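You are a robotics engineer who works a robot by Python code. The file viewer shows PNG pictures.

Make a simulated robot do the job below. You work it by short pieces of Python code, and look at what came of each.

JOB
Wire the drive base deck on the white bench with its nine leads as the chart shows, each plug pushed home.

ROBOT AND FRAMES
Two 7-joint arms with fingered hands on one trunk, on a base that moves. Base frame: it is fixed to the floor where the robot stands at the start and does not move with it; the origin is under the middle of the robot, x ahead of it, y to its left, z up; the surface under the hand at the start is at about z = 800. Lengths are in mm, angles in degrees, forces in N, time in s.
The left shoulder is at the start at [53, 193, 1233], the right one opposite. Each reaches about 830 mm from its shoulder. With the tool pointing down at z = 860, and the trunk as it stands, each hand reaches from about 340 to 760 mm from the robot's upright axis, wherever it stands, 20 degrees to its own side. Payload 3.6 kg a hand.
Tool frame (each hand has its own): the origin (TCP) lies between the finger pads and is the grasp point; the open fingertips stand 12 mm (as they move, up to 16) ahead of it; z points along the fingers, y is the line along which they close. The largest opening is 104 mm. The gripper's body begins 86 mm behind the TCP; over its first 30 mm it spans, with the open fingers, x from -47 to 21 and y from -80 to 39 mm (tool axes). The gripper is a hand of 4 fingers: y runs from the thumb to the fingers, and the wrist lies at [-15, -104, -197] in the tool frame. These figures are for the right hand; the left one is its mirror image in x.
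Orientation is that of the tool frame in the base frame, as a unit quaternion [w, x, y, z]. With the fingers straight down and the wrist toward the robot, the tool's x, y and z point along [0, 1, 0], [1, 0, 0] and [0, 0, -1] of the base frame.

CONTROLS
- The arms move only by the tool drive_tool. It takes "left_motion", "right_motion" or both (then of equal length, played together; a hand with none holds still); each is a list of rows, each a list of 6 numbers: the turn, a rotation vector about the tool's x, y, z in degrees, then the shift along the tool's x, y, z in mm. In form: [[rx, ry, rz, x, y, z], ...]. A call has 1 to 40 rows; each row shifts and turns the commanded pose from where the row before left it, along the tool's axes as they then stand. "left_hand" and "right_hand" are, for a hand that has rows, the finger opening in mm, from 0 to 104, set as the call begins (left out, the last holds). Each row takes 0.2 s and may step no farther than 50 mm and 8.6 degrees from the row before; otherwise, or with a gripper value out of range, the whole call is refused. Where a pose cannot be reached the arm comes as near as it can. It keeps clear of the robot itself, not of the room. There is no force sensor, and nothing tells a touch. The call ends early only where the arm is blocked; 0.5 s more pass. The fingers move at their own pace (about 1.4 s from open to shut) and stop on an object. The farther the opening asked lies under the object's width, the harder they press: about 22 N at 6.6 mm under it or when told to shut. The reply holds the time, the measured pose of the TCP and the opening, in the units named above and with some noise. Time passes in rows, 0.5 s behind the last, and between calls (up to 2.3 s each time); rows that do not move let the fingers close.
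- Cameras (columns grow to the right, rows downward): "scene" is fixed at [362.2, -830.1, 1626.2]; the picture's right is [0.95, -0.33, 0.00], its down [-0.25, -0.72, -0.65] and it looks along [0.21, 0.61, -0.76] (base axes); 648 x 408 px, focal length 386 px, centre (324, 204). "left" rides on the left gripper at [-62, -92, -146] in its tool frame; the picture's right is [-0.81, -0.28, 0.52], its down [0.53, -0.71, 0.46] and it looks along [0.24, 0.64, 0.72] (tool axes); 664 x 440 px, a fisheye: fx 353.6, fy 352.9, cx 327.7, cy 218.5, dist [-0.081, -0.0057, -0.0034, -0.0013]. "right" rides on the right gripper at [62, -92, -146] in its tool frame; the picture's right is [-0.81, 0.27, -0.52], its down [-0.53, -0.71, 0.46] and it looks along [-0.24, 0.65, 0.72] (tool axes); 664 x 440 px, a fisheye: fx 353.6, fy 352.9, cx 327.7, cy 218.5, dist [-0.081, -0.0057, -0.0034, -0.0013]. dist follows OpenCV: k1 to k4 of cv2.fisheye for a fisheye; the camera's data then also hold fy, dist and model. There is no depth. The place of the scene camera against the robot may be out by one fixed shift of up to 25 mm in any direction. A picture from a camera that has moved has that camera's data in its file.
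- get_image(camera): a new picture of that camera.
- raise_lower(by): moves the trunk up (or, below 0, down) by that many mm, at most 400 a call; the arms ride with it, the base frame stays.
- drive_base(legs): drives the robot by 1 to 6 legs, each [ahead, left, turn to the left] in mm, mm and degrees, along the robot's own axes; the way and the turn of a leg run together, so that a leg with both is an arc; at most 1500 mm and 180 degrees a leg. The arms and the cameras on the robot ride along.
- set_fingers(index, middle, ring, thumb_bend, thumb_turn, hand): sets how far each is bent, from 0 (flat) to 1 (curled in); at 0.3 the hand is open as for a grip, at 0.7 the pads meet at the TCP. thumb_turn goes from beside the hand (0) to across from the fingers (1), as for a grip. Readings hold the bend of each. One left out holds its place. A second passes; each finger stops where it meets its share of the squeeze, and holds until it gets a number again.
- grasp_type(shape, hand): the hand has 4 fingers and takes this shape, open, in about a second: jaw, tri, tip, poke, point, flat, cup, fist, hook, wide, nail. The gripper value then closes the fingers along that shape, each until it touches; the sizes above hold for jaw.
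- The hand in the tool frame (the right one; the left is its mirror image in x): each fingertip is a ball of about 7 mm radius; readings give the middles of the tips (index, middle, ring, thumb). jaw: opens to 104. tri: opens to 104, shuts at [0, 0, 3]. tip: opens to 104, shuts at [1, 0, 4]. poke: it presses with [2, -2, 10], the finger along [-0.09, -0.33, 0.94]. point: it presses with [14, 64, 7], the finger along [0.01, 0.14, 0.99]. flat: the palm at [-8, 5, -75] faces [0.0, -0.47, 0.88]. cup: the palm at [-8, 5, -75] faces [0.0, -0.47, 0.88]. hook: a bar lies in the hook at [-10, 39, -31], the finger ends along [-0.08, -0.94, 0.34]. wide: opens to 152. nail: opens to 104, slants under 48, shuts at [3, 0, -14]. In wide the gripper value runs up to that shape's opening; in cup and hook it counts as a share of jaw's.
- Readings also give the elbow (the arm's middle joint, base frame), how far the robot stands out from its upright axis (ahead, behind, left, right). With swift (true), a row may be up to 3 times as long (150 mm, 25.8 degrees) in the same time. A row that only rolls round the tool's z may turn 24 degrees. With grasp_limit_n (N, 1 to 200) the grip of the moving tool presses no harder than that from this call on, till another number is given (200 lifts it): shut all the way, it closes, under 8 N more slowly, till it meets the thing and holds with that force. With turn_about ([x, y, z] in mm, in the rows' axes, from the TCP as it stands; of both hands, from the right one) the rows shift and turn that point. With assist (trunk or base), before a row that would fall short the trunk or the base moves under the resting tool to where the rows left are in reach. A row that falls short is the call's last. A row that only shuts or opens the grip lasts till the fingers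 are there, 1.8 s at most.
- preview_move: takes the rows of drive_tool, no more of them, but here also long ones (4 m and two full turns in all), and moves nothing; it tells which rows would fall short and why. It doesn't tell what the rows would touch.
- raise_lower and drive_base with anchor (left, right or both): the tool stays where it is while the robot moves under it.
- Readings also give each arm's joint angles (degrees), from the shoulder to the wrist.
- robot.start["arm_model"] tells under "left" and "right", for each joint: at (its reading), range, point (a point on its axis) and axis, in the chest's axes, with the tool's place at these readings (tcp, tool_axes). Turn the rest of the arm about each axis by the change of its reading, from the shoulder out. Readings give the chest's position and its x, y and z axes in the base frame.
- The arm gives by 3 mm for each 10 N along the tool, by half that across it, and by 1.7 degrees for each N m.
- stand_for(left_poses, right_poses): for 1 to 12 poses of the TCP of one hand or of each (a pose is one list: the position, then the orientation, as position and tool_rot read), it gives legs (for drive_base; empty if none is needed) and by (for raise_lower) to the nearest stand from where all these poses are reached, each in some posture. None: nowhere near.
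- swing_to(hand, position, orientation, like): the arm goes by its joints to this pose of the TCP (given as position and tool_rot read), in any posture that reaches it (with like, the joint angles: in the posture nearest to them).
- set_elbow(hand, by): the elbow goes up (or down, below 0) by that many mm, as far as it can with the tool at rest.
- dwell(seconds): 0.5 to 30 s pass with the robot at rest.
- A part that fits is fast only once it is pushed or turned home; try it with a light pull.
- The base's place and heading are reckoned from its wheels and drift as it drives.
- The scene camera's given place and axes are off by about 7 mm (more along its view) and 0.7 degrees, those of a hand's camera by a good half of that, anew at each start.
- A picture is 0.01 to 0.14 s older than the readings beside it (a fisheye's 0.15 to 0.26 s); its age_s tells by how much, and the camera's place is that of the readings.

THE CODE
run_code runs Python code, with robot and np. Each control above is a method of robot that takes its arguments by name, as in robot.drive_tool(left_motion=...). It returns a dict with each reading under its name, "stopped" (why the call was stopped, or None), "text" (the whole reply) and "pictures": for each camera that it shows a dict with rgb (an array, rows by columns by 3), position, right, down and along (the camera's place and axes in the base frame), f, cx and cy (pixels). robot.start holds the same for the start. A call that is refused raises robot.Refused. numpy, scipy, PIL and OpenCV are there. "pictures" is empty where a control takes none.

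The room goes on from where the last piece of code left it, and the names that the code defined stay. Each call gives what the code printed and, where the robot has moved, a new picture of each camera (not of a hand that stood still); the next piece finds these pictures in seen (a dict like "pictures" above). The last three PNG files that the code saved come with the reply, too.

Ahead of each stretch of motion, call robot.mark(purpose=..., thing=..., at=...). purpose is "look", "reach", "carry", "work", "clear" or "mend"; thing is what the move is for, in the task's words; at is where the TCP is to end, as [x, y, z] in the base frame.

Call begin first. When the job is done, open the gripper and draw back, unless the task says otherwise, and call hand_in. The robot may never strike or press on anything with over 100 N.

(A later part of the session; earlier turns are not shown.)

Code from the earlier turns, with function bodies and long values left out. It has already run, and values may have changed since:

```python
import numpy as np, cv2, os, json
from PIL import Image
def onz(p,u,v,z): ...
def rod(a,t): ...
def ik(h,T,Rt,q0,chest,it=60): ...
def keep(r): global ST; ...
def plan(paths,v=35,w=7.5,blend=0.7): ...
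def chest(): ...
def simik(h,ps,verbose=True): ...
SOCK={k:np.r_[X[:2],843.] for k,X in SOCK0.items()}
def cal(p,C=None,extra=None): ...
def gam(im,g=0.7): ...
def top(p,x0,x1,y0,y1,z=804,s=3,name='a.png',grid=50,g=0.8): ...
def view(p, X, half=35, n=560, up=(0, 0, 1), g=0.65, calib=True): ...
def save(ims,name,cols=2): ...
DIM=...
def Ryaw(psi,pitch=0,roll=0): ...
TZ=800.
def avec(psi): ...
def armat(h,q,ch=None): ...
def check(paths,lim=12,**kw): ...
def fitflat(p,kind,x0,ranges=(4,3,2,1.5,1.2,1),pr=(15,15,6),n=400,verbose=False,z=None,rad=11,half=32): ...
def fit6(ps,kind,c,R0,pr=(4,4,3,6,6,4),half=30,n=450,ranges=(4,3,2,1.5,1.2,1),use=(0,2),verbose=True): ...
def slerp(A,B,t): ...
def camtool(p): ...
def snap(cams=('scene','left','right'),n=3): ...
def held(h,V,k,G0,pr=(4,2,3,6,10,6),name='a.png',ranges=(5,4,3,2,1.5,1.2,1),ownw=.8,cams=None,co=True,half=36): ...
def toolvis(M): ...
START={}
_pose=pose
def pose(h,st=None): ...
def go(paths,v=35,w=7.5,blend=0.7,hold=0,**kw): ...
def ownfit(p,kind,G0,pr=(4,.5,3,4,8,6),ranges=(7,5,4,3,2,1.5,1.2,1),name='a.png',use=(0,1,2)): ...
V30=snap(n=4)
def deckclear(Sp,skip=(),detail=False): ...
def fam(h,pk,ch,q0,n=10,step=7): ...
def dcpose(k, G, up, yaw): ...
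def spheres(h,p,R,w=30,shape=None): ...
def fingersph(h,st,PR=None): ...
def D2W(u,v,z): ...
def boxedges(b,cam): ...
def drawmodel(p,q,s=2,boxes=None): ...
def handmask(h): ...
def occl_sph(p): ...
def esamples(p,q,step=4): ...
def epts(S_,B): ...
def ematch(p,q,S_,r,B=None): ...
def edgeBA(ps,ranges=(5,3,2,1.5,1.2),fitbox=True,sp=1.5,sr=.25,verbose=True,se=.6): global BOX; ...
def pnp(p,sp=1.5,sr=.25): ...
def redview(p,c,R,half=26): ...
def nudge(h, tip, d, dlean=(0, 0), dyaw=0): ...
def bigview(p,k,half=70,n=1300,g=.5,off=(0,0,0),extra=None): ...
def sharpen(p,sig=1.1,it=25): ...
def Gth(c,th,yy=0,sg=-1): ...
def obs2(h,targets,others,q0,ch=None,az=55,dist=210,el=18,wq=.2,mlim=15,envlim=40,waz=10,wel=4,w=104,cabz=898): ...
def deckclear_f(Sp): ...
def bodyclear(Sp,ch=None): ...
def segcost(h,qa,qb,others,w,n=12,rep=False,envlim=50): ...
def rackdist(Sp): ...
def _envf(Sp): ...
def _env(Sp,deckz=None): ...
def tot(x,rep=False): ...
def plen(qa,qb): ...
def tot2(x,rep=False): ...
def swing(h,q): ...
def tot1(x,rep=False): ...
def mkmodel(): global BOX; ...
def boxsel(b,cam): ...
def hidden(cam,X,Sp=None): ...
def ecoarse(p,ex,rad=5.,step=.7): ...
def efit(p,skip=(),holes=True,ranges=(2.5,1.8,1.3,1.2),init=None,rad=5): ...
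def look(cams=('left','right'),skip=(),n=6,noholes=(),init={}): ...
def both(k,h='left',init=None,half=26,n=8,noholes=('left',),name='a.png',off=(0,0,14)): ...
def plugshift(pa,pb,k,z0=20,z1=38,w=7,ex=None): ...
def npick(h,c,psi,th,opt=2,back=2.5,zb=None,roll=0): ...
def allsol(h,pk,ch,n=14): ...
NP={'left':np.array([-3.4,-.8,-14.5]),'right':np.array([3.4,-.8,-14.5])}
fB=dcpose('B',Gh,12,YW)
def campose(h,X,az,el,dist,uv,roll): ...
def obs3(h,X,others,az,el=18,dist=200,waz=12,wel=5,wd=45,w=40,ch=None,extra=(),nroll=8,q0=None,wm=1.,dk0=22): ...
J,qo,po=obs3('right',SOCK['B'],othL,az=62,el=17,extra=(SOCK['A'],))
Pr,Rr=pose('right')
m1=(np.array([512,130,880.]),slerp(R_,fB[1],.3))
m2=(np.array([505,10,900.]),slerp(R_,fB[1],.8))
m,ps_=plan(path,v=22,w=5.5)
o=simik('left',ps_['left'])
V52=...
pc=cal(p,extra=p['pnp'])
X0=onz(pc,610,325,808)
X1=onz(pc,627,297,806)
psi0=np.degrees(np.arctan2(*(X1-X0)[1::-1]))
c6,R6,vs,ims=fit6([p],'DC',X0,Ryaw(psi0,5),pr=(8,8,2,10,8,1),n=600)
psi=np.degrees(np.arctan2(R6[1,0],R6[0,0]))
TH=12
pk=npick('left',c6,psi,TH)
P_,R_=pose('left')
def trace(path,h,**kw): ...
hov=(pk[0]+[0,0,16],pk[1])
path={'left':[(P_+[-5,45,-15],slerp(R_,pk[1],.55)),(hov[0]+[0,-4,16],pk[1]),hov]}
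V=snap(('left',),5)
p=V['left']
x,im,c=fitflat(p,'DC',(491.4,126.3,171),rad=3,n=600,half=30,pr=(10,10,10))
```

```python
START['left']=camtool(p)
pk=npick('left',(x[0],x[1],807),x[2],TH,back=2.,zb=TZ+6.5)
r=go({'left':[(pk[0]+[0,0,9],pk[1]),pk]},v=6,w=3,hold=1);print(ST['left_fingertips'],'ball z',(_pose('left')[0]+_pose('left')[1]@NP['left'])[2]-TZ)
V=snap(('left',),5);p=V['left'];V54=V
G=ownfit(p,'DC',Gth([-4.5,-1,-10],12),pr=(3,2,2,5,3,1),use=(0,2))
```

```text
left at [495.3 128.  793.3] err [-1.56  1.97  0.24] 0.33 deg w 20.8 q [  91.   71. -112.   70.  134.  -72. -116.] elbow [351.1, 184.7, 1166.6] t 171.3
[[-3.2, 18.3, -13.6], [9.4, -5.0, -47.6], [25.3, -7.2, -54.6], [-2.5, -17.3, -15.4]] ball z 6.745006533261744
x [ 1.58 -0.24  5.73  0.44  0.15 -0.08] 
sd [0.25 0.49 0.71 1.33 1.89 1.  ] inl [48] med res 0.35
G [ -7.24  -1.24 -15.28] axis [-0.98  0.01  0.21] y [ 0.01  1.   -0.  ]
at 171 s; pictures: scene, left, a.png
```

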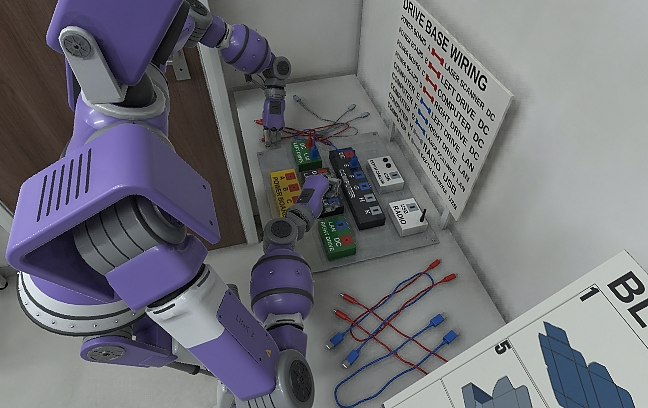

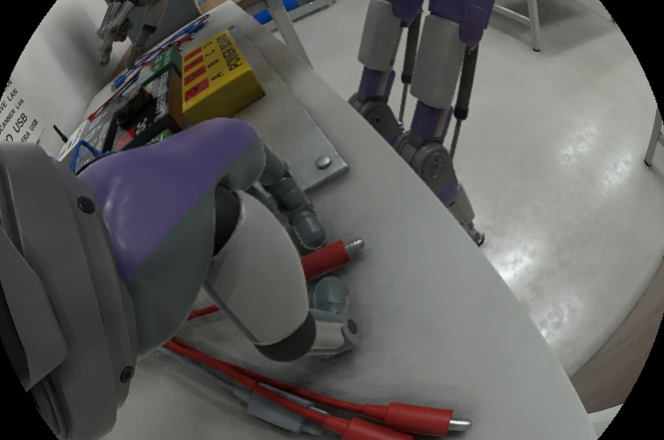

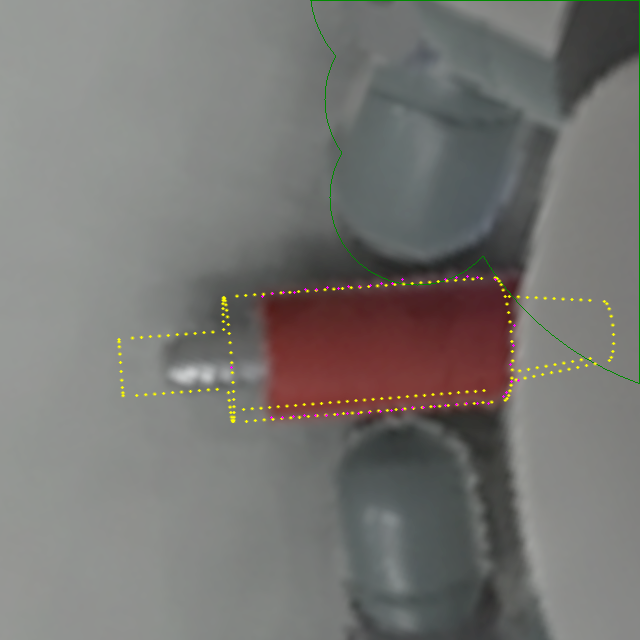

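```python
P_,R_=pose('left')
r=go({'left':[(P_+[0,0,-2]-2*avec(x[2]),R_)]},v=3,hold=0);print(ST['left_fingertips'])
r=keep(robot.drive_tool(left_motion=[[0]*6],left_hand=0));print(ST['t'],ST['left_gripper_width'],ST['left_fingertips'],ST['left_position'])
P_,R_=pose('left')
robot.mark(purpose='carry',thing='red lead plug to POWER BOARD B',at=(SOCK['B']+[0,0,35]).round().tolist())
r=go({'left':[(P_+[0,0,16],R_)]},v=8,hold=0);print(ST['left_fingertips'])
V=snap(('left',),5);p=V['left'];V55=V
G=ownfit(p,'DC',Gth([-4.5,-1.5,-13],12,.03),pr=(3,.6,3,5,6,1),use=(0,2))
```

```text
left at [497.5 125.8 792.8] err [-1.34  0.1   1.74] 0.47 deg w 21.2 q [  91.   70. -112.   69.  134.  -73. -116.] elbow [357.3, 182.8, 1170.2] t 172.2
[[-3.2, 18.3, -13.6], [9.4, -5.0, -47.6], [25.3, -7.2, -54.6], [-2.5, -17.3, -15.4]]
172.9 12.4 [[-4.3, 10.8, -14.1], [9.4, -5.0, -47.6], [25.3, -7.2, -54.6], [-2.8, -14.3, -15.2]] [497.9, 125.4, 792.8]
left at [498.4 126.9 808. ] err [-0.44  1.2   0.94] 0.47 deg w 6.0 q [  93.   72. -111.   72.  133.  -74. -114.] elbow [349.5, 184.6, 1178.5] t 174.3
[[-3.4, 8.8, -12.6], [8.9, -4.5, -56.7], [24.4, -5.1, -64.0], [-3.3, -12.7, -16.9]]
x [ 1.34 -0.75 -0.62 -3.73  2.94 -0.17] 
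sd [0.08 0.5  0.72 0.64 0.87 1.  ] inl [48] med res 0.41
G [ -5.7   -2.21 -12.11] axis [-0.97 -0.04  0.26] y [-0.03  1.    0.01]
at 174 s; pictures: scene, left, a.png
```

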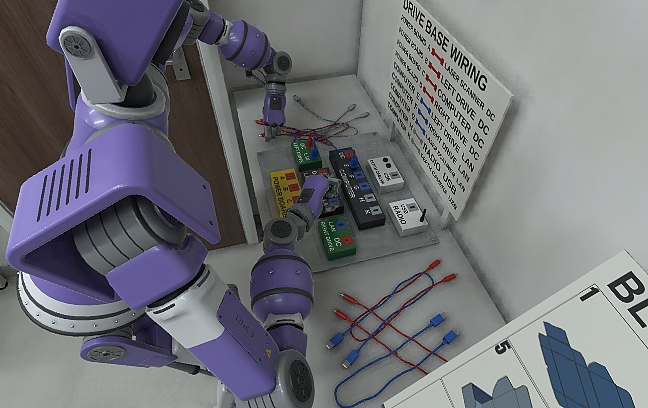

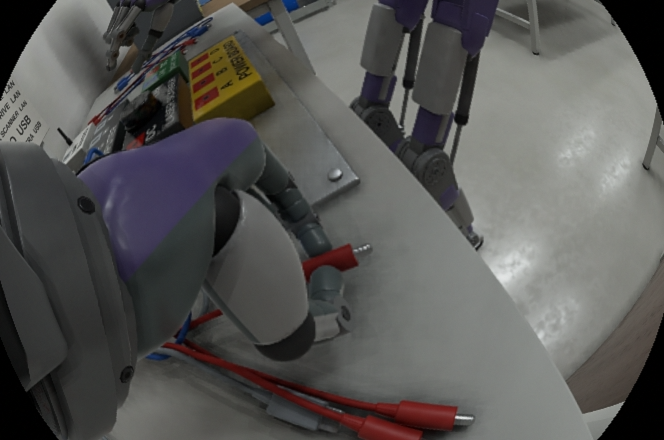

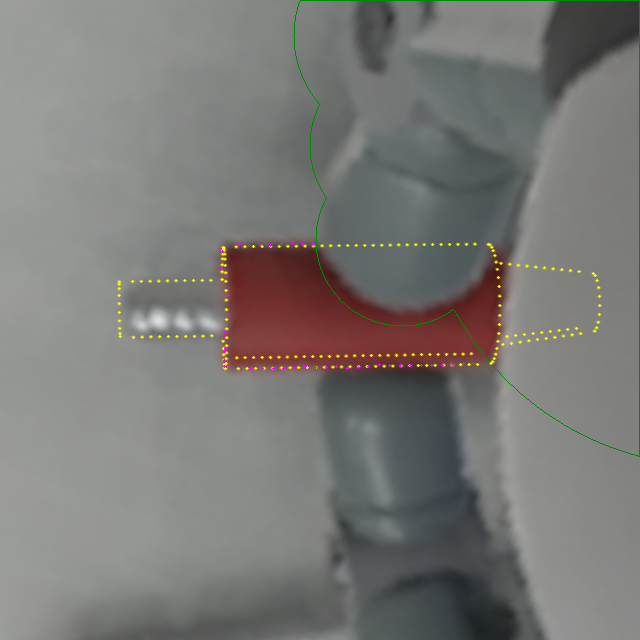

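```python
G_=G
top(V30['left'],480,880,40,340,z=806,s=4,name='a.png',g=.6)
top(snap(('scene',),8)['scene'],480,880,40,340,z=806,s=3,name='b.png',g=.7)
```

```text
at 174 s; pictures: a.png, b.png
```

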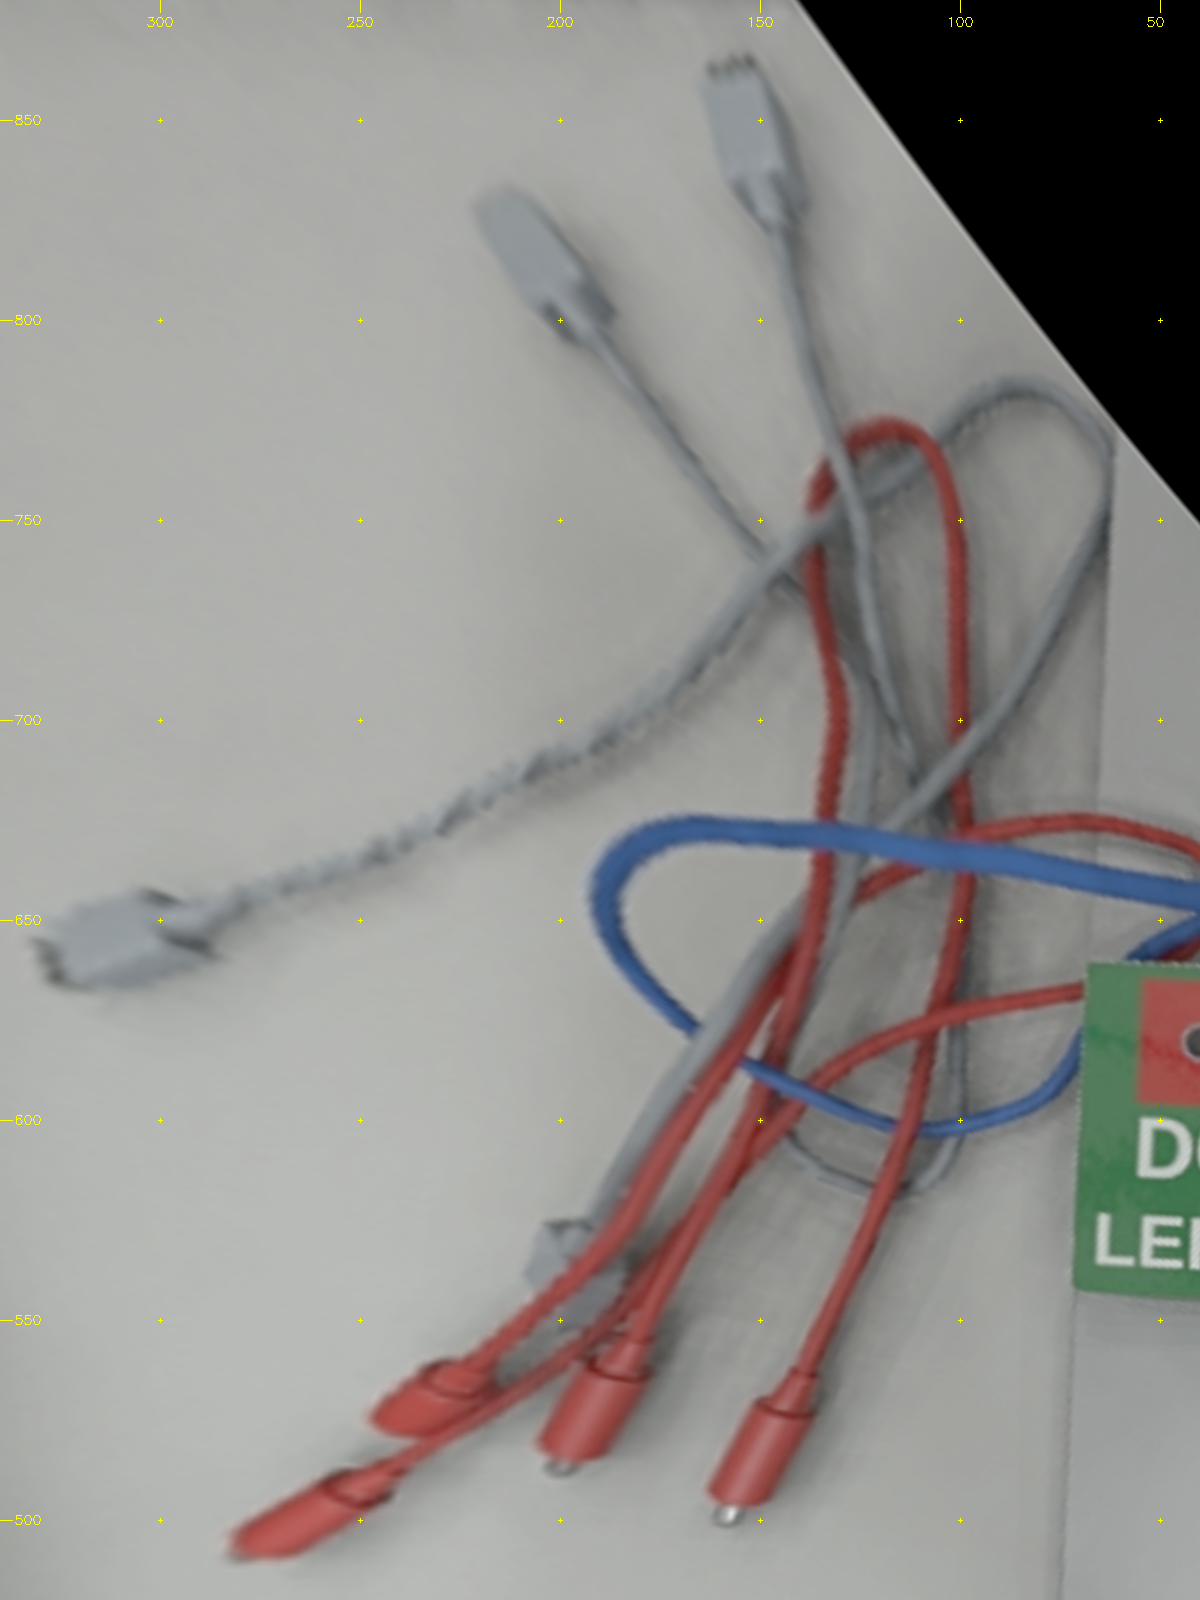

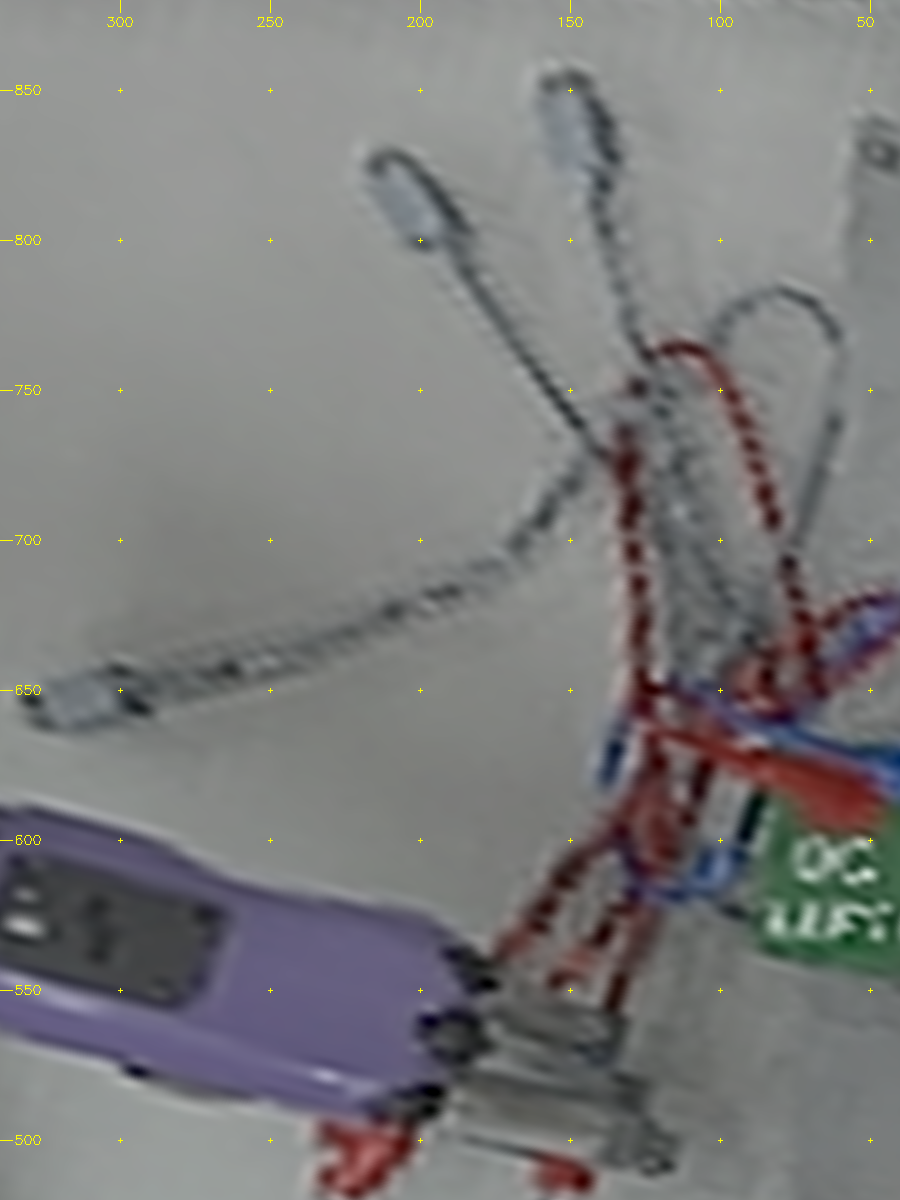

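```python
Gh=(np.array([-5.5,-2,-12.3]),Gth([0,0,0],14,-.02)[1]);ch=chest()
P_,R_=pose('left');fam('left',(P_,R_),ch,ST['left_joint angles'],n=9)
YW=-105;fB=dcpose('B',Gh,13,YW);fB=(fB[0]+[-3,3,0],fB[1])
def viapinch(h,X,R): return np.array(X,float)-R@NP[h],R
Ry=rod([0,0,1],np.radians(8))@R_
path={'left':[viapinch('left',(486,95,868),Ry),viapinch('left',(484,-10,880),slerp(Ry,fB[1],.25)),viapinch('left',(496,-95,886),slerp(Ry,fB[1],.8)),fB]}
m,ps_=plan(path,v=20,w=5.5);print(len(ps_['left']))
for q in ([50,66,-50,72,118,-84,-110],[35,55,-22,72,100,-100,-110]):
    q=ik('left',P_,R_,q,ch,60)[0];print('start')
    for i,pp in enumerate(ps_['left']):
        q,e,pts=ik('left',*pp,q,ch,30)
        if i%4==0 or i==len(ps_['left'])-1: print('  ',q.round(),round(e,1),pts[3].round(),round(min(_envf(armat('left',q)).values())))
```

```text
[ 114.   66. -145.   72.  149.  -67. -123.] e 0.1 elbow [ 377.  176. 1208.] 62
    [ 114.   66. -145.   72.  149.  -67. -123.] e 0.1 elbow [ 377.  176. 1208.] 62
    [ 114.   66. -145.   72.  149.  -67. -123.] e 0.1 elbow [ 377.  176. 1208.] 62
    [ 113.   67. -142.   72.  148.  -68. -122.] e 0.0 elbow [ 374.  177. 1205.] 61
    [ 100.   71. -121.   72.  137.  -72. -116.] e 0.0 elbow [ 354.  184. 1186.] 53
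    [  85.   73. -100.   72.  129.  -76. -112.] e 0.0 elbow [ 340.  187. 1168.] 50
    [  69.   73.  -78.   72.  122.  -80. -109.] e 0.0 elbow [ 327.  187. 1150.] 48
    [  54.   71.  -57.   72.  115.  -84. -107.] e 0.0 elbow [ 316.  184. 1129.] 49
    [  42.   66.  -35.   72.  105.  -91. -104.] e 0.0 elbow [ 305.  176. 1102.] 53
    [  34.   58.  -15.   72.   93. -100. -103.] e 0.0 elbow [ 296.  159. 1065.] 58
24
start
   [  51.   70.  -52.   72.  113.  -86. -106.] 0.0 [ 313.  183. 1124.] 49
   [ 47.  80. -50.  89. 120. -76. -94.] 0.0 [ 284.  201. 1167.] 51
   [ 41.  89. -51. 111. 122. -51. -96.] 0.0 [ 262.  209. 1206.] 60
   [  37.   94.  -56.  124.  126.  -25. -113.] 0.1 [ 252.  211. 1228.] 57
   [ 109.   94. -136.  130.  162.   -9. -170.] 1.4 [ 234.  211. 1207.] 57
   [  34.   87.  -58.  132.  162.   -4. -170.] 63.6 [ 260.  208. 1189.] 61
   [ -17.   29.    8.  122.  110.  -43. -170.] 0.0 [ 86.  53. 999.] 121
start
   [  35.   61.  -21.   72.   97.  -97. -103.] 0.1 [ 298.  165. 1076.] 59
   [ 22.  69. -12.  89. 106. -89. -89.] 0.0 [ 263.  187. 1110.] 53
   [ -1.  73.   4. 111. 107. -67. -88.] 0.0 [ 226.  196. 1132.] 51
   [-15.  63.  15. 124.  97. -54. -95.] 0.0 [ 177.  180. 1105.] 60
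   [ -20.   50.   16.  130.   94.  -45. -116.] 0.0 [ 124.  142. 1064.] 67
   [ -19.   35.   11.  127.  102.  -42. -150.] 0.0 [  89.   81. 1018.] 113
   [ -16.   26.    9.  122.  108.  -46. -169.] 0.1 [ 84.  42. 993.] 120
at 174 s; pictures: none, as the robot has not moved
```

```python
st0=START['left'];r=keep(robot.set_elbow(hand='left',by=-105));print(np.round(ST['left_joint angles']),ST['left_elbow'],ST['left_position'],ST['left_gripper_width']);START.pop('left',None)
wp=path['left'];p1={'left':wp[:2]}
trace(p1,'left',v=18,w=5)
if check(p1,v=18,w=5):
    r=go(p1,v=18,w=5,hold=0);print(ST['left_fingertips'])
    V=snap(n=4);V56=V
    if ST['left_gripper_width']>1.5: G=ownfit(V['left'],'DC',G_,pr=(3,.6,3,8,8,1),use=(0,2))
    save([view(V['scene'],[600,100,815],190,1000,g=.7)['rgb']],'b.png',1)
```

```text
[  36.   61.  -22.   72.   97.  -97. -103.] [298.8, 165.6, 1076.8] [498.1, 127.1, 807.9] 6.0
    [  36.   61.  -22.   72.   97.  -98. -103.] 0.0 [ 299.  166. 1078.]
    [ 32.  63. -19.  77. 100. -96. -99.] 0.0 [ 289.  172. 1086.]
    [ 25.  68. -14.  87. 106. -90. -90.] 0.0 [ 269.  185. 1107.]
    [ 15.  72.  -8.  97. 109. -81. -88.] 0.0 [ 251.  193. 1125.]
    [  4.  74.  -1. 106. 109. -70. -88.] 0.0 [ 237.  198. 1136.]
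    [ -4.  73.   5. 114. 106. -62. -88.] 0.0 [ 223.  198. 1137.]
    [ -7.  72.   7. 118. 104. -59. -87.] 0.0 [ 216.  196. 1134.]
    [ -7.  72.   7. 118. 104. -59. -87.] 0.0 [ 216.  196. 1134.]
left max err 0.0 q end [ -7.  72.   7. 118. 104. -59. -87.] elbow [ 216.  196. 1134.] wrist [ 479.  102. 1059.]
  clear {'left': 137, 'door': 50, 'back': 284, 'chart': 284, 'poster': 677, 'bench': 12, 'deck': 37} q6 max 98 worst elbow y 211
rows 12 between arms 162
left at [491.  -11.6 865.9] err [ 1.27  0.19 -0.45] 0.32 deg w 5.7 q [ -6.  71.   7. 118. 102. -60. -87.] elbow [216.5, 194.8, 1127.0] t 179.3
[[-3.5, 9.2, -14.3], [9.3, -3.9, -59.0], [25.0, -4.3, -64.6], [-2.7, -12.5, -15.5]]
x [-0.08 -0.25 -0.07  5.9  -4.2  -0.05] 
sd [0.09 0.53 0.76 0.68 0.89 1.  ] inl [45] med res 0.41
G [ -5.6   -2.46 -12.07] axis [-0.98  0.07  0.19] y [ 0.07  1.   -0.02]
at 179 s; pictures: scene, left, a.png, b.png
```

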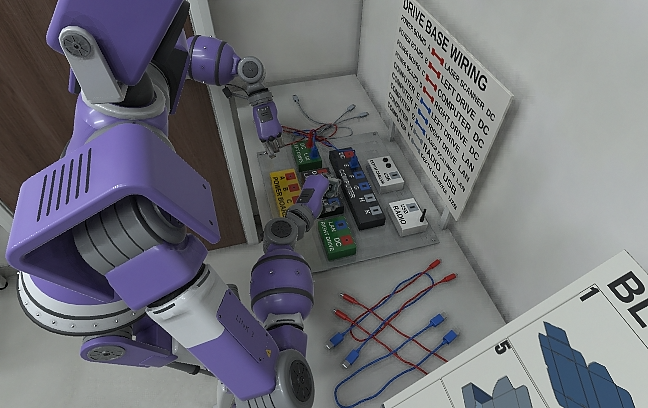

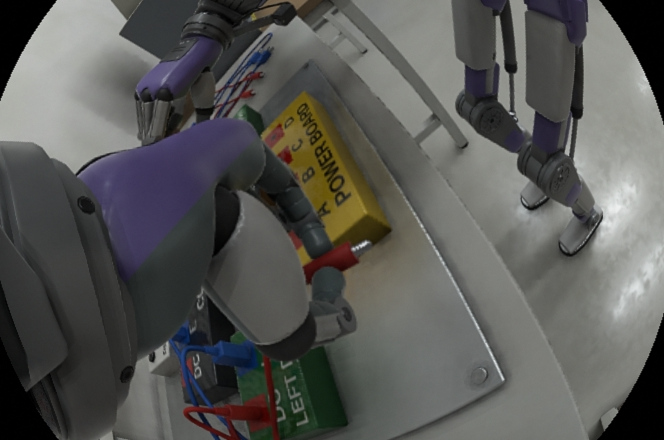

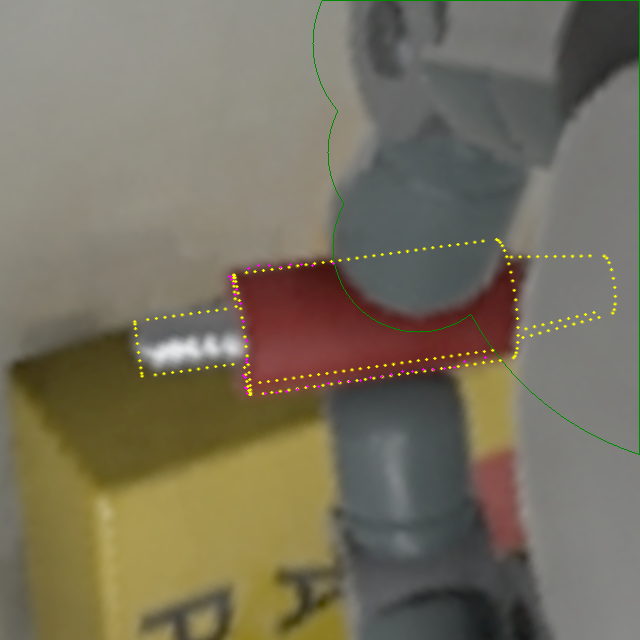

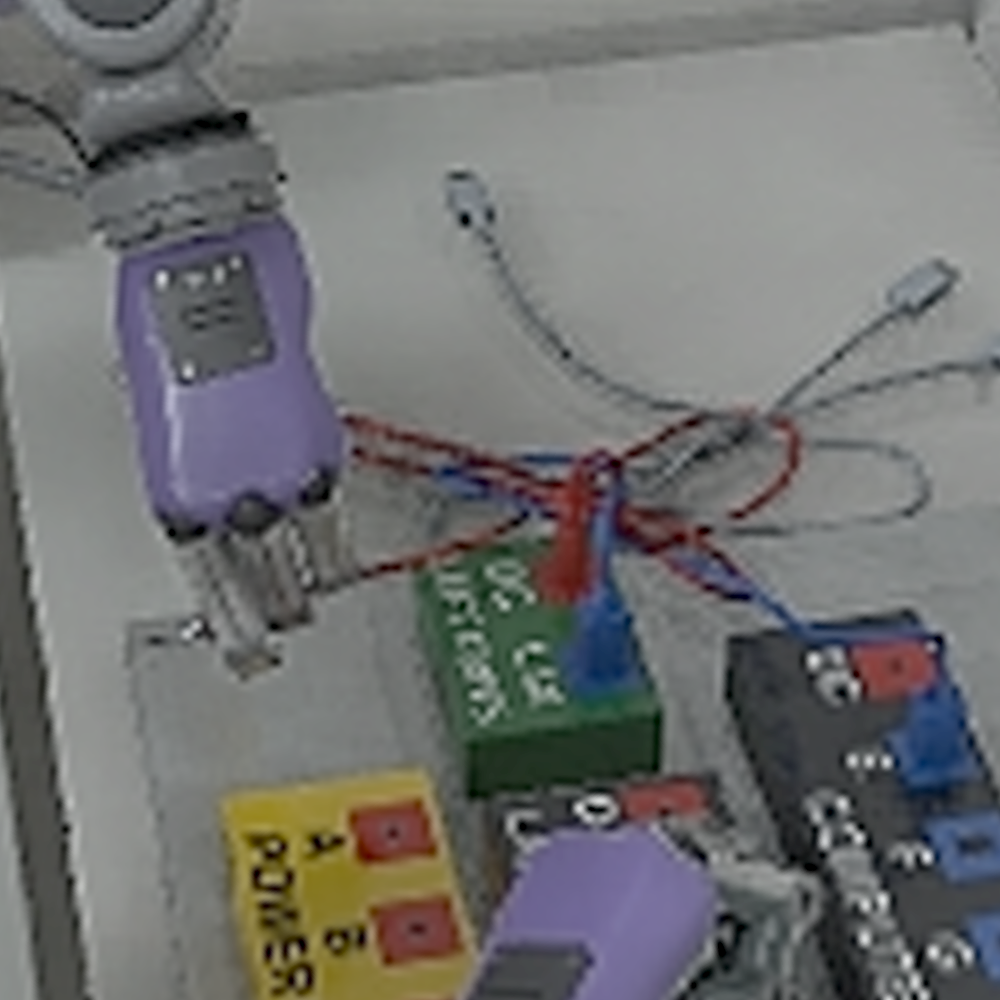

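```python
P_,R_=pose('left')
p2={'left':[viapinch('left',(486,-172,884),slerp(Ry,fB[1],.35)),viapinch('left',(500,-140,888),slerp(Ry,fB[1],.8)),fB]}
trace(p2,'left',v=18,w=5.5)
if check(p2,v=18,w=5.5):
    r=go(p2,v=18,w=5.5,hold=1);print(ST['left_fingertips'])
    V57=both('B',half=34,off=(0,0,22),noholes=())
    save([view(snap(('scene',),4)['scene'],[600,60,815],210,1000,g=.7)['rgb']],'b.png',1)
```

```text
[ -6.  71.   7. 118. 103. -61. -87.] 0.0 [ 214.  194. 1127.]
    [ -2.  70.   1. 123.  98. -57. -81.] 0.0 [ 220.  192. 1120.]
    [  8.  66. -10. 129.  86. -55. -71.] 0.0 [ 231.  181. 1092.]
    [ 16.  58. -19. 134.  72. -58. -61.] 0.0 [ 243.  157. 1052.]
    [ 10.  57. -18. 137.  64. -49. -65.] 0.0 [ 224.  156. 1050.]
    [ -4.  62. -13. 137.  64. -28. -82.] 0.1 [ 193.  172. 1081.]
    [   5.   77.  -37.  132.   71.    6. -100.] 0.2 [ 232.  199. 1140.]
    [ 13.  76. -52. 123.  47.  26. -90.] 0.0 [ 238.  195. 1129.]
    [ 13.  76. -52. 122.  46.  26. -90.] 0.1 [ 238.  195. 1128.]
left max err 0.2 q end [ 13.  76. -52. 122.  46.  26. -90.] elbow [ 238.  195. 1128.] wrist [367.  19. 937.]
  clear {'left': 160, 'door': 50, 'back': 368, 'chart': 325, 'poster': 520, 'bench': 31, 'deck': 30} q6 max 61 worst elbow y 211
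rows 22 between arms 31
left at [ 521.9 -131.5  875.1] err [ 1.24 -0.02 -1.73] 0.28 deg w 5.2 q [ 13.  75. -52. 122.  45.  27. -89.] elbow [237.3, 196.3, 1125.7] t 184.2
[[-4.2, 8.7, -13.6], [9.3, -3.9, -59.0], [25.0, -4.3, -64.6], [-1.8, -12.1, -15.5]]
left 0 736 med 0.37 [ 0.29  0.07  0.09  0.17 -2.88  1.31] sd [0.13 0.13 0.07]
right 2 899 med 0.59 [-0.06  0.01 -0.04 -1.03  3.55  1.5 ] sd [0.13 0.12 0.13]
left picture right [-0.74 -0.67  0.  ] elev -2 px/mm 11.5
right picture right [ 0.89 -0.46  0.  ] elev 12 px/mm 11.5
at 184 s; pictures: scene, left, a.png, b.png
```

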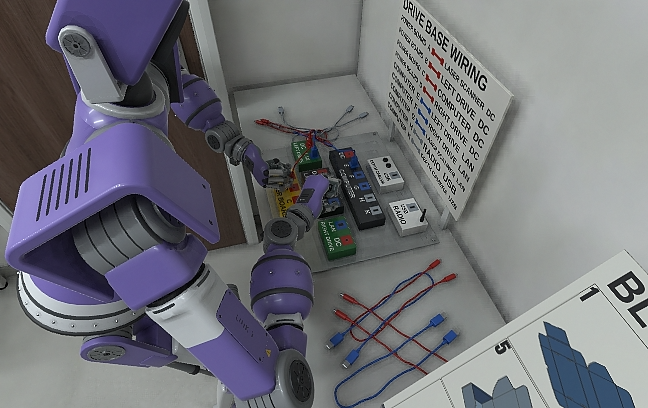

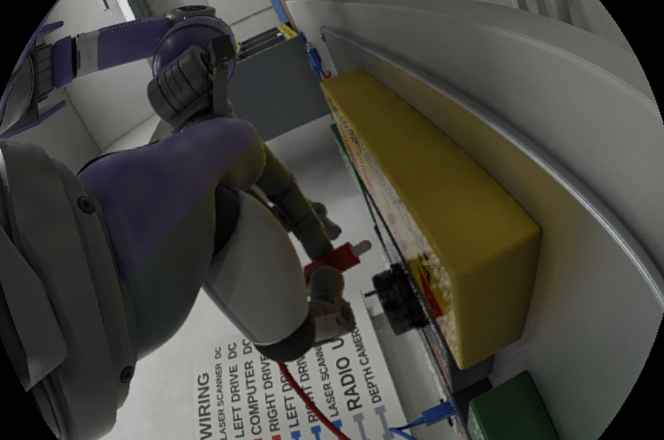

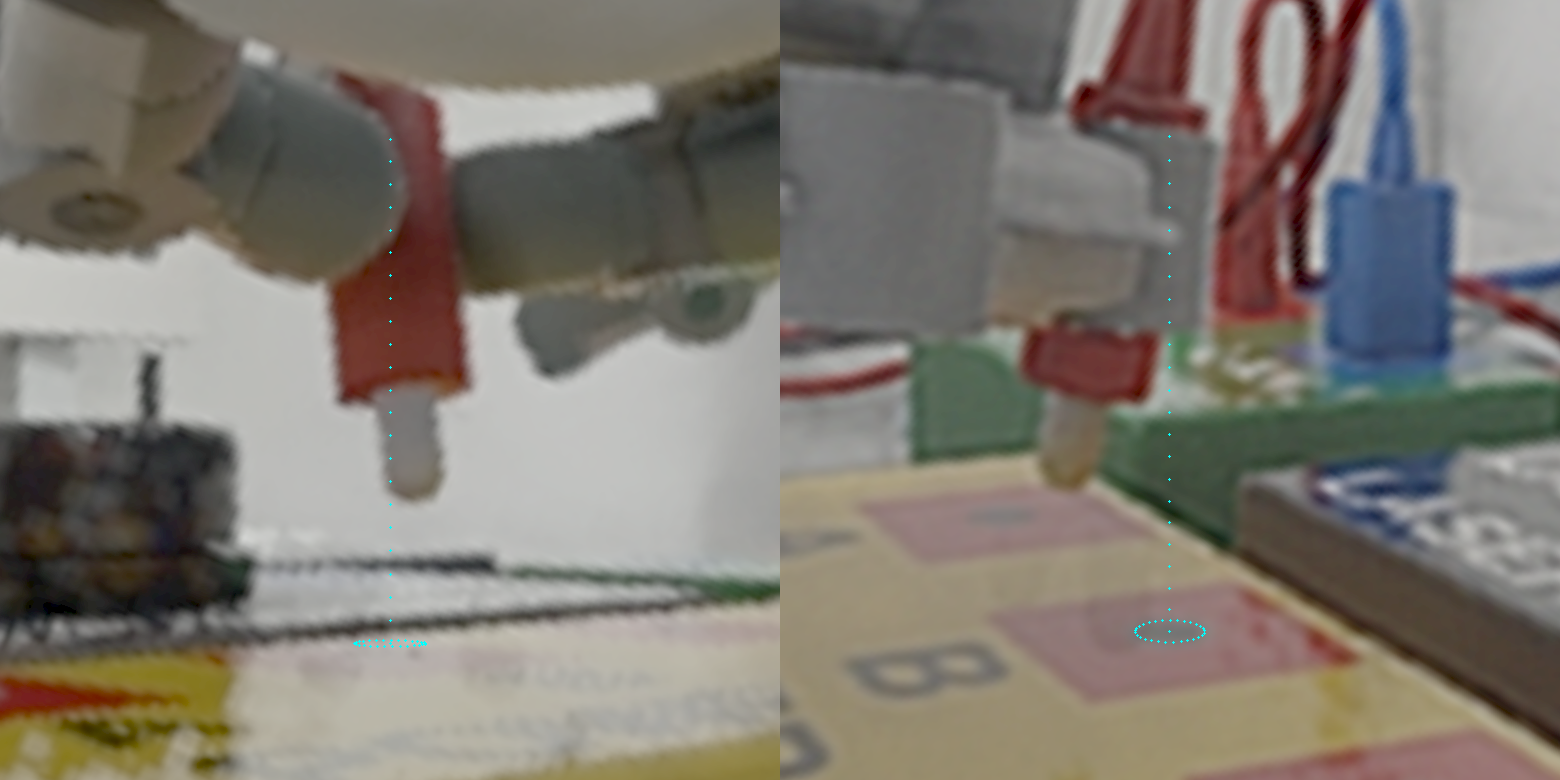

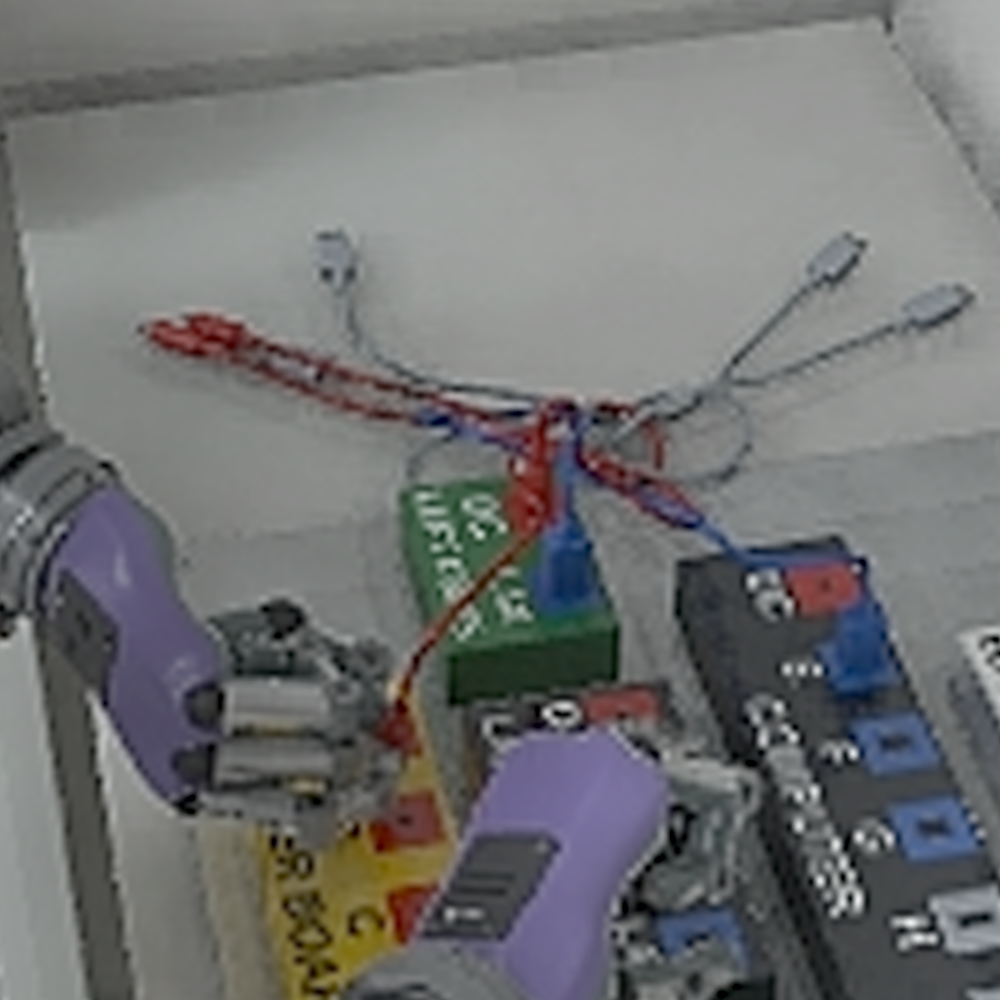

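```python
def hfit(h,V,k,G0,pr=(3,2,3,6,10,1),half=30,**kw):
    Vs=dict(V);Vs['right']=sharpen(V['right'],1.0,12);return held(h,Vs,k,G0,pr=pr,co=False,half=half,**kw)
M=hfit('left',V57,'B',Gth([-5,-3,-13],3,.03),ranges=(4,3,2,1.5,1.2,1))
```

```text
x [ 1.5  -1.65  1.26 -3.17 -1.43  0.06] 
sd [0.07 0.07 0.05 0.41 0.19 0.99] inl [46, 45] med res 0.31
tip-socket [-7.89  5.25 12.22] lean x,y deg [-11.6    3.74] yaw 78.3 | G [ -6.61  -4.61 -14.18] axis [-1.   -0.03  0.03] vis-kin [-0.28 -2.2   1.13]
at 184 s; pictures: a.png
```

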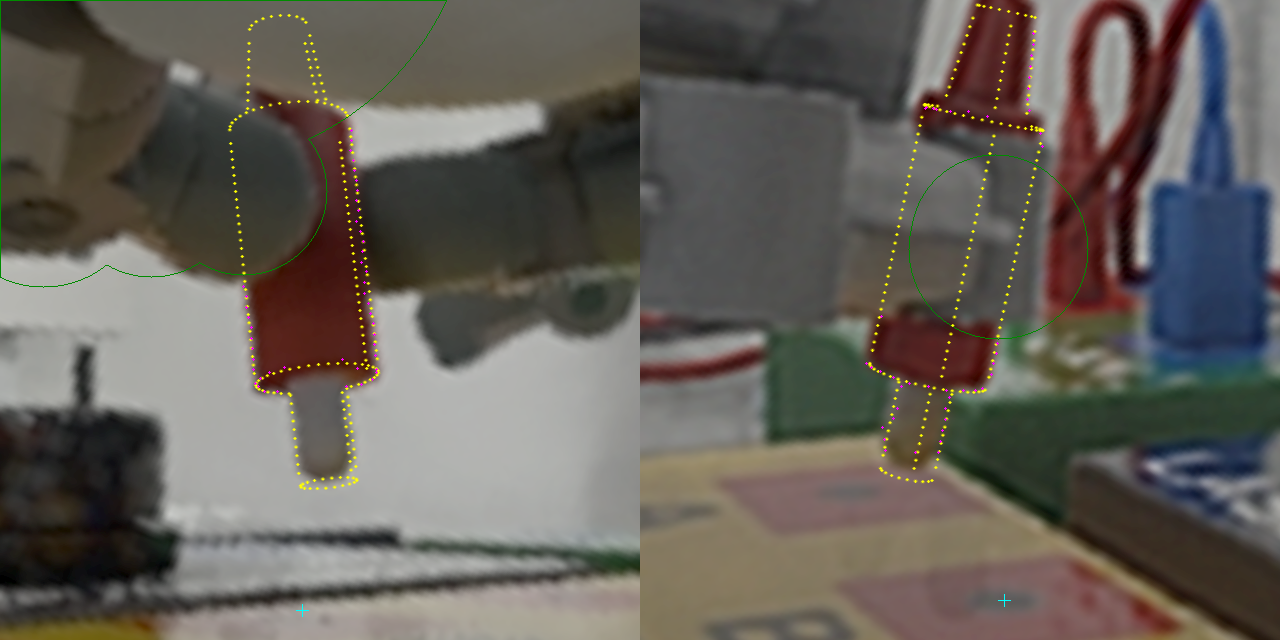

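```python
DIM['DC'].update(l=9.2)
def setvis(h,M): START[h]=(toolvis(M),M['R']@M['G'][1].T)
M=hfit('left',V57,'B',M['G'],ranges=(1.5,1.2,1));setvis('left',M)
t1=nudge('left',M['tip'],SOCK['B']+[0,0,2.]-M['tip'],(4.5,-2.5),dyaw=3)
path={'left':[(t1[0]+[0,0,4],t1[1]),t1]};Sp=spheres('left',t1[0]+[3,0,-12],t1[1],5);print(_envf(Sp)['bench'],deckclear(Sp,detail=True))
if check(path,v=6,w=2.5):
    robot.mark(purpose='work',thing='press red plug into POWER BOARD B',at=(t1[0]+[3,0,-12]).round().tolist())
    r=go(path,v=6,w=2.5,hold=1)
    V58=both('B',init=V57,noholes=());M=hfit('left',V58,'B',M['G'],pr=(1,1,1,3,4,1),ranges=(2,1.5,1.2,1),name='b.png')
```

```text
x [-0.04  0.    0.01 -0.11  0.01  0.03] 
sd [0.07 0.07 0.05 0.41 0.19 0.99] inl [46, 50] med res 0.28
tip-socket [-7.78  5.25 12.74] lean x,y deg [-11.56   3.84] yaw 78.2 | G [ -6.57  -4.6  -14.18] axis [-1.   -0.03  0.03] vis-kin [-0.28 -2.2   1.13]
-2.798782080947106 (4, 'mod', 3)
left max err 0.3 q end [ 11.  69. -52. 118.  46.  31. -94.] elbow [ 228.  182. 1096.] wrist [361.   7. 908.]
  clear {'left': 165, 'door': 53, 'back': 362, 'chart': 320, 'poster': 559, 'bench': 7, 'deck': 16} q6 max 31 worst elbow y 198
rows 6 between arms 77
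left at [ 528.1 -134.3  867. ] err [ 0.22  2.65 -0.23] 0.32 deg w 5.0 q [ 11.  70. -52. 117.  45.  31. -94.] elbow [228.2, 183.3, 1094.4] t 185.6
left 0 290 med 0.23 [ 0.13 -0.46 -0.22  0.52 -2.03  1.03] sd [0.11 0.13 0.09]
right 2 801 med 0.60 [-0.09  0.   -0.05 -0.97  3.51  1.47] sd [0.14 0.12 0.13]
left picture right [-0.72 -0.69  0.  ] elev -8 px/mm 15.0
right picture right [ 0.89 -0.46  0.  ] elev 14 px/mm 15.0
x [-0.31  0.18 -0.79 -1.04 -0.04  0.08] 
sd [0.08 0.09 0.1  0.43 0.35 1.  ] inl [47, 34] med res 0.24
tip-socket [-0.2   0.68  3.79] lean x,y deg [-6.63  1.94] yaw 80.5 | G [ -6.25  -4.41 -13.4 ] axis [-1.   -0.05  0.03] vis-kin [-1.52 -2.12  1.94]
at 186 s; pictures: scene, left, a.png, b.png
```

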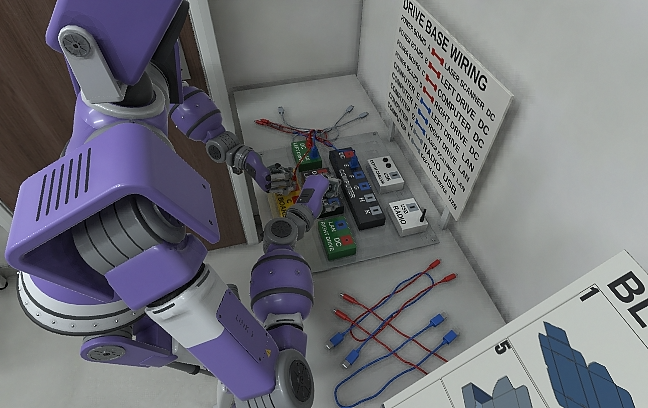

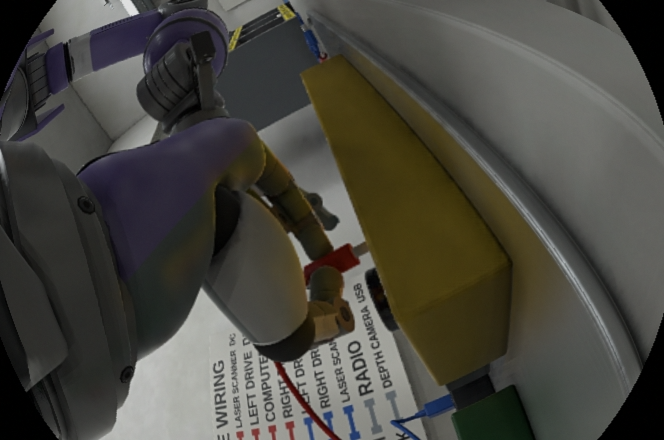

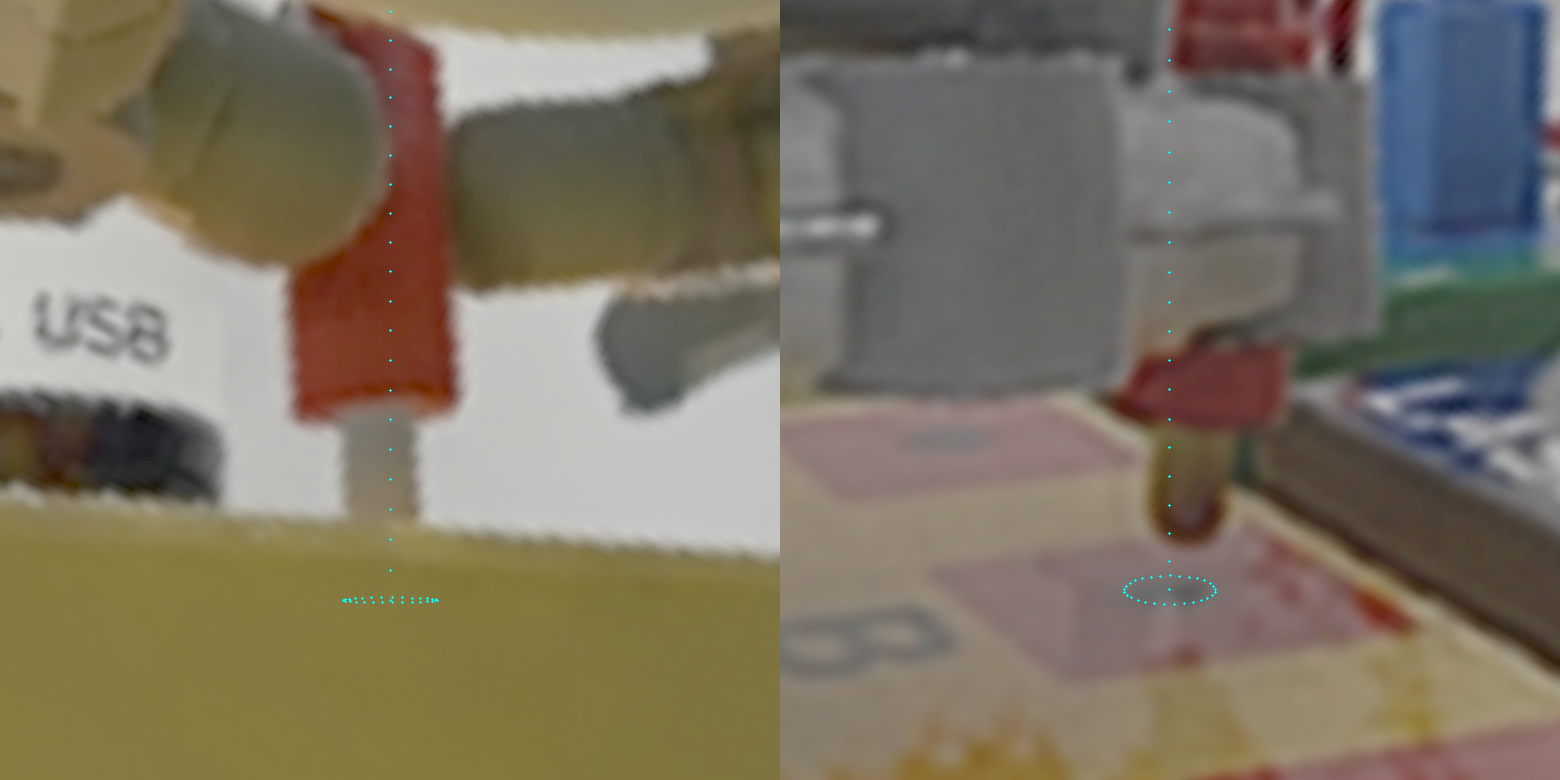

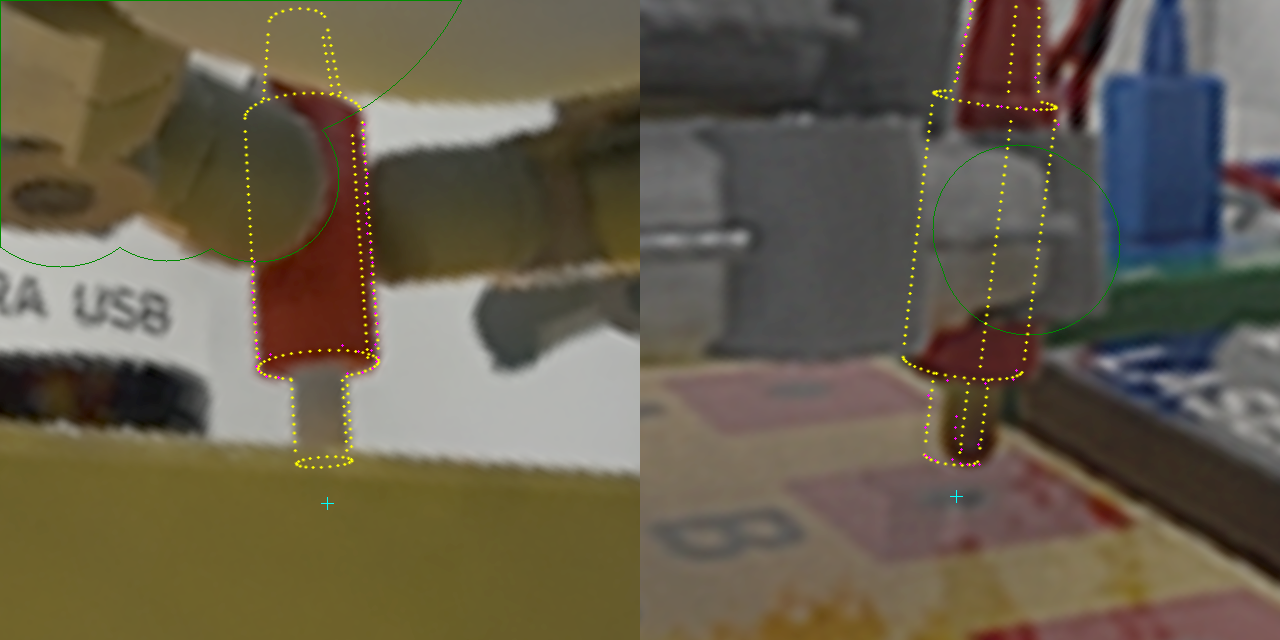

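```python
P_,R_=pose('left');d=np.array([-.9,.25,0])
r=go({'left':[(P_+d+[0,0,-1.2],R_),(P_+d+[0,0,-8],R_)]},v=2,hold=1);print(ST['left_fingertips'])
V59=both('B',init=V58,noholes=())
```

```text
left at [ 525.8 -133.7  860.1] err [-1.18  3.    0.87] 0.31 deg w 4.3 q [ 12.  69. -52. 116.  44.  32. -93.] elbow [227.6, 179.3, 1094.1] t 187.7
[[-3.8, 7.6, -12.8], [9.3, -3.9, -59.0], [25.0, -4.3, -64.6], [-1.4, -11.3, -15.8]]
left 0 257 med 0.20 [ 0.04 -0.22 -0.27  1.01 -1.04  0.9 ] sd [0.14 0.13 0.09]
right 2 779 med 0.64 [-0.03  0.01 -0.06 -0.82  3.68  1.09] sd [0.13 0.11 0.12]
left picture right [-0.72 -0.69  0.  ] elev -10 px/mm 15.0
right picture right [ 0.89 -0.46  0.  ] elev 14 px/mm 15.0
at 188 s; pictures: scene, left, a.png
```

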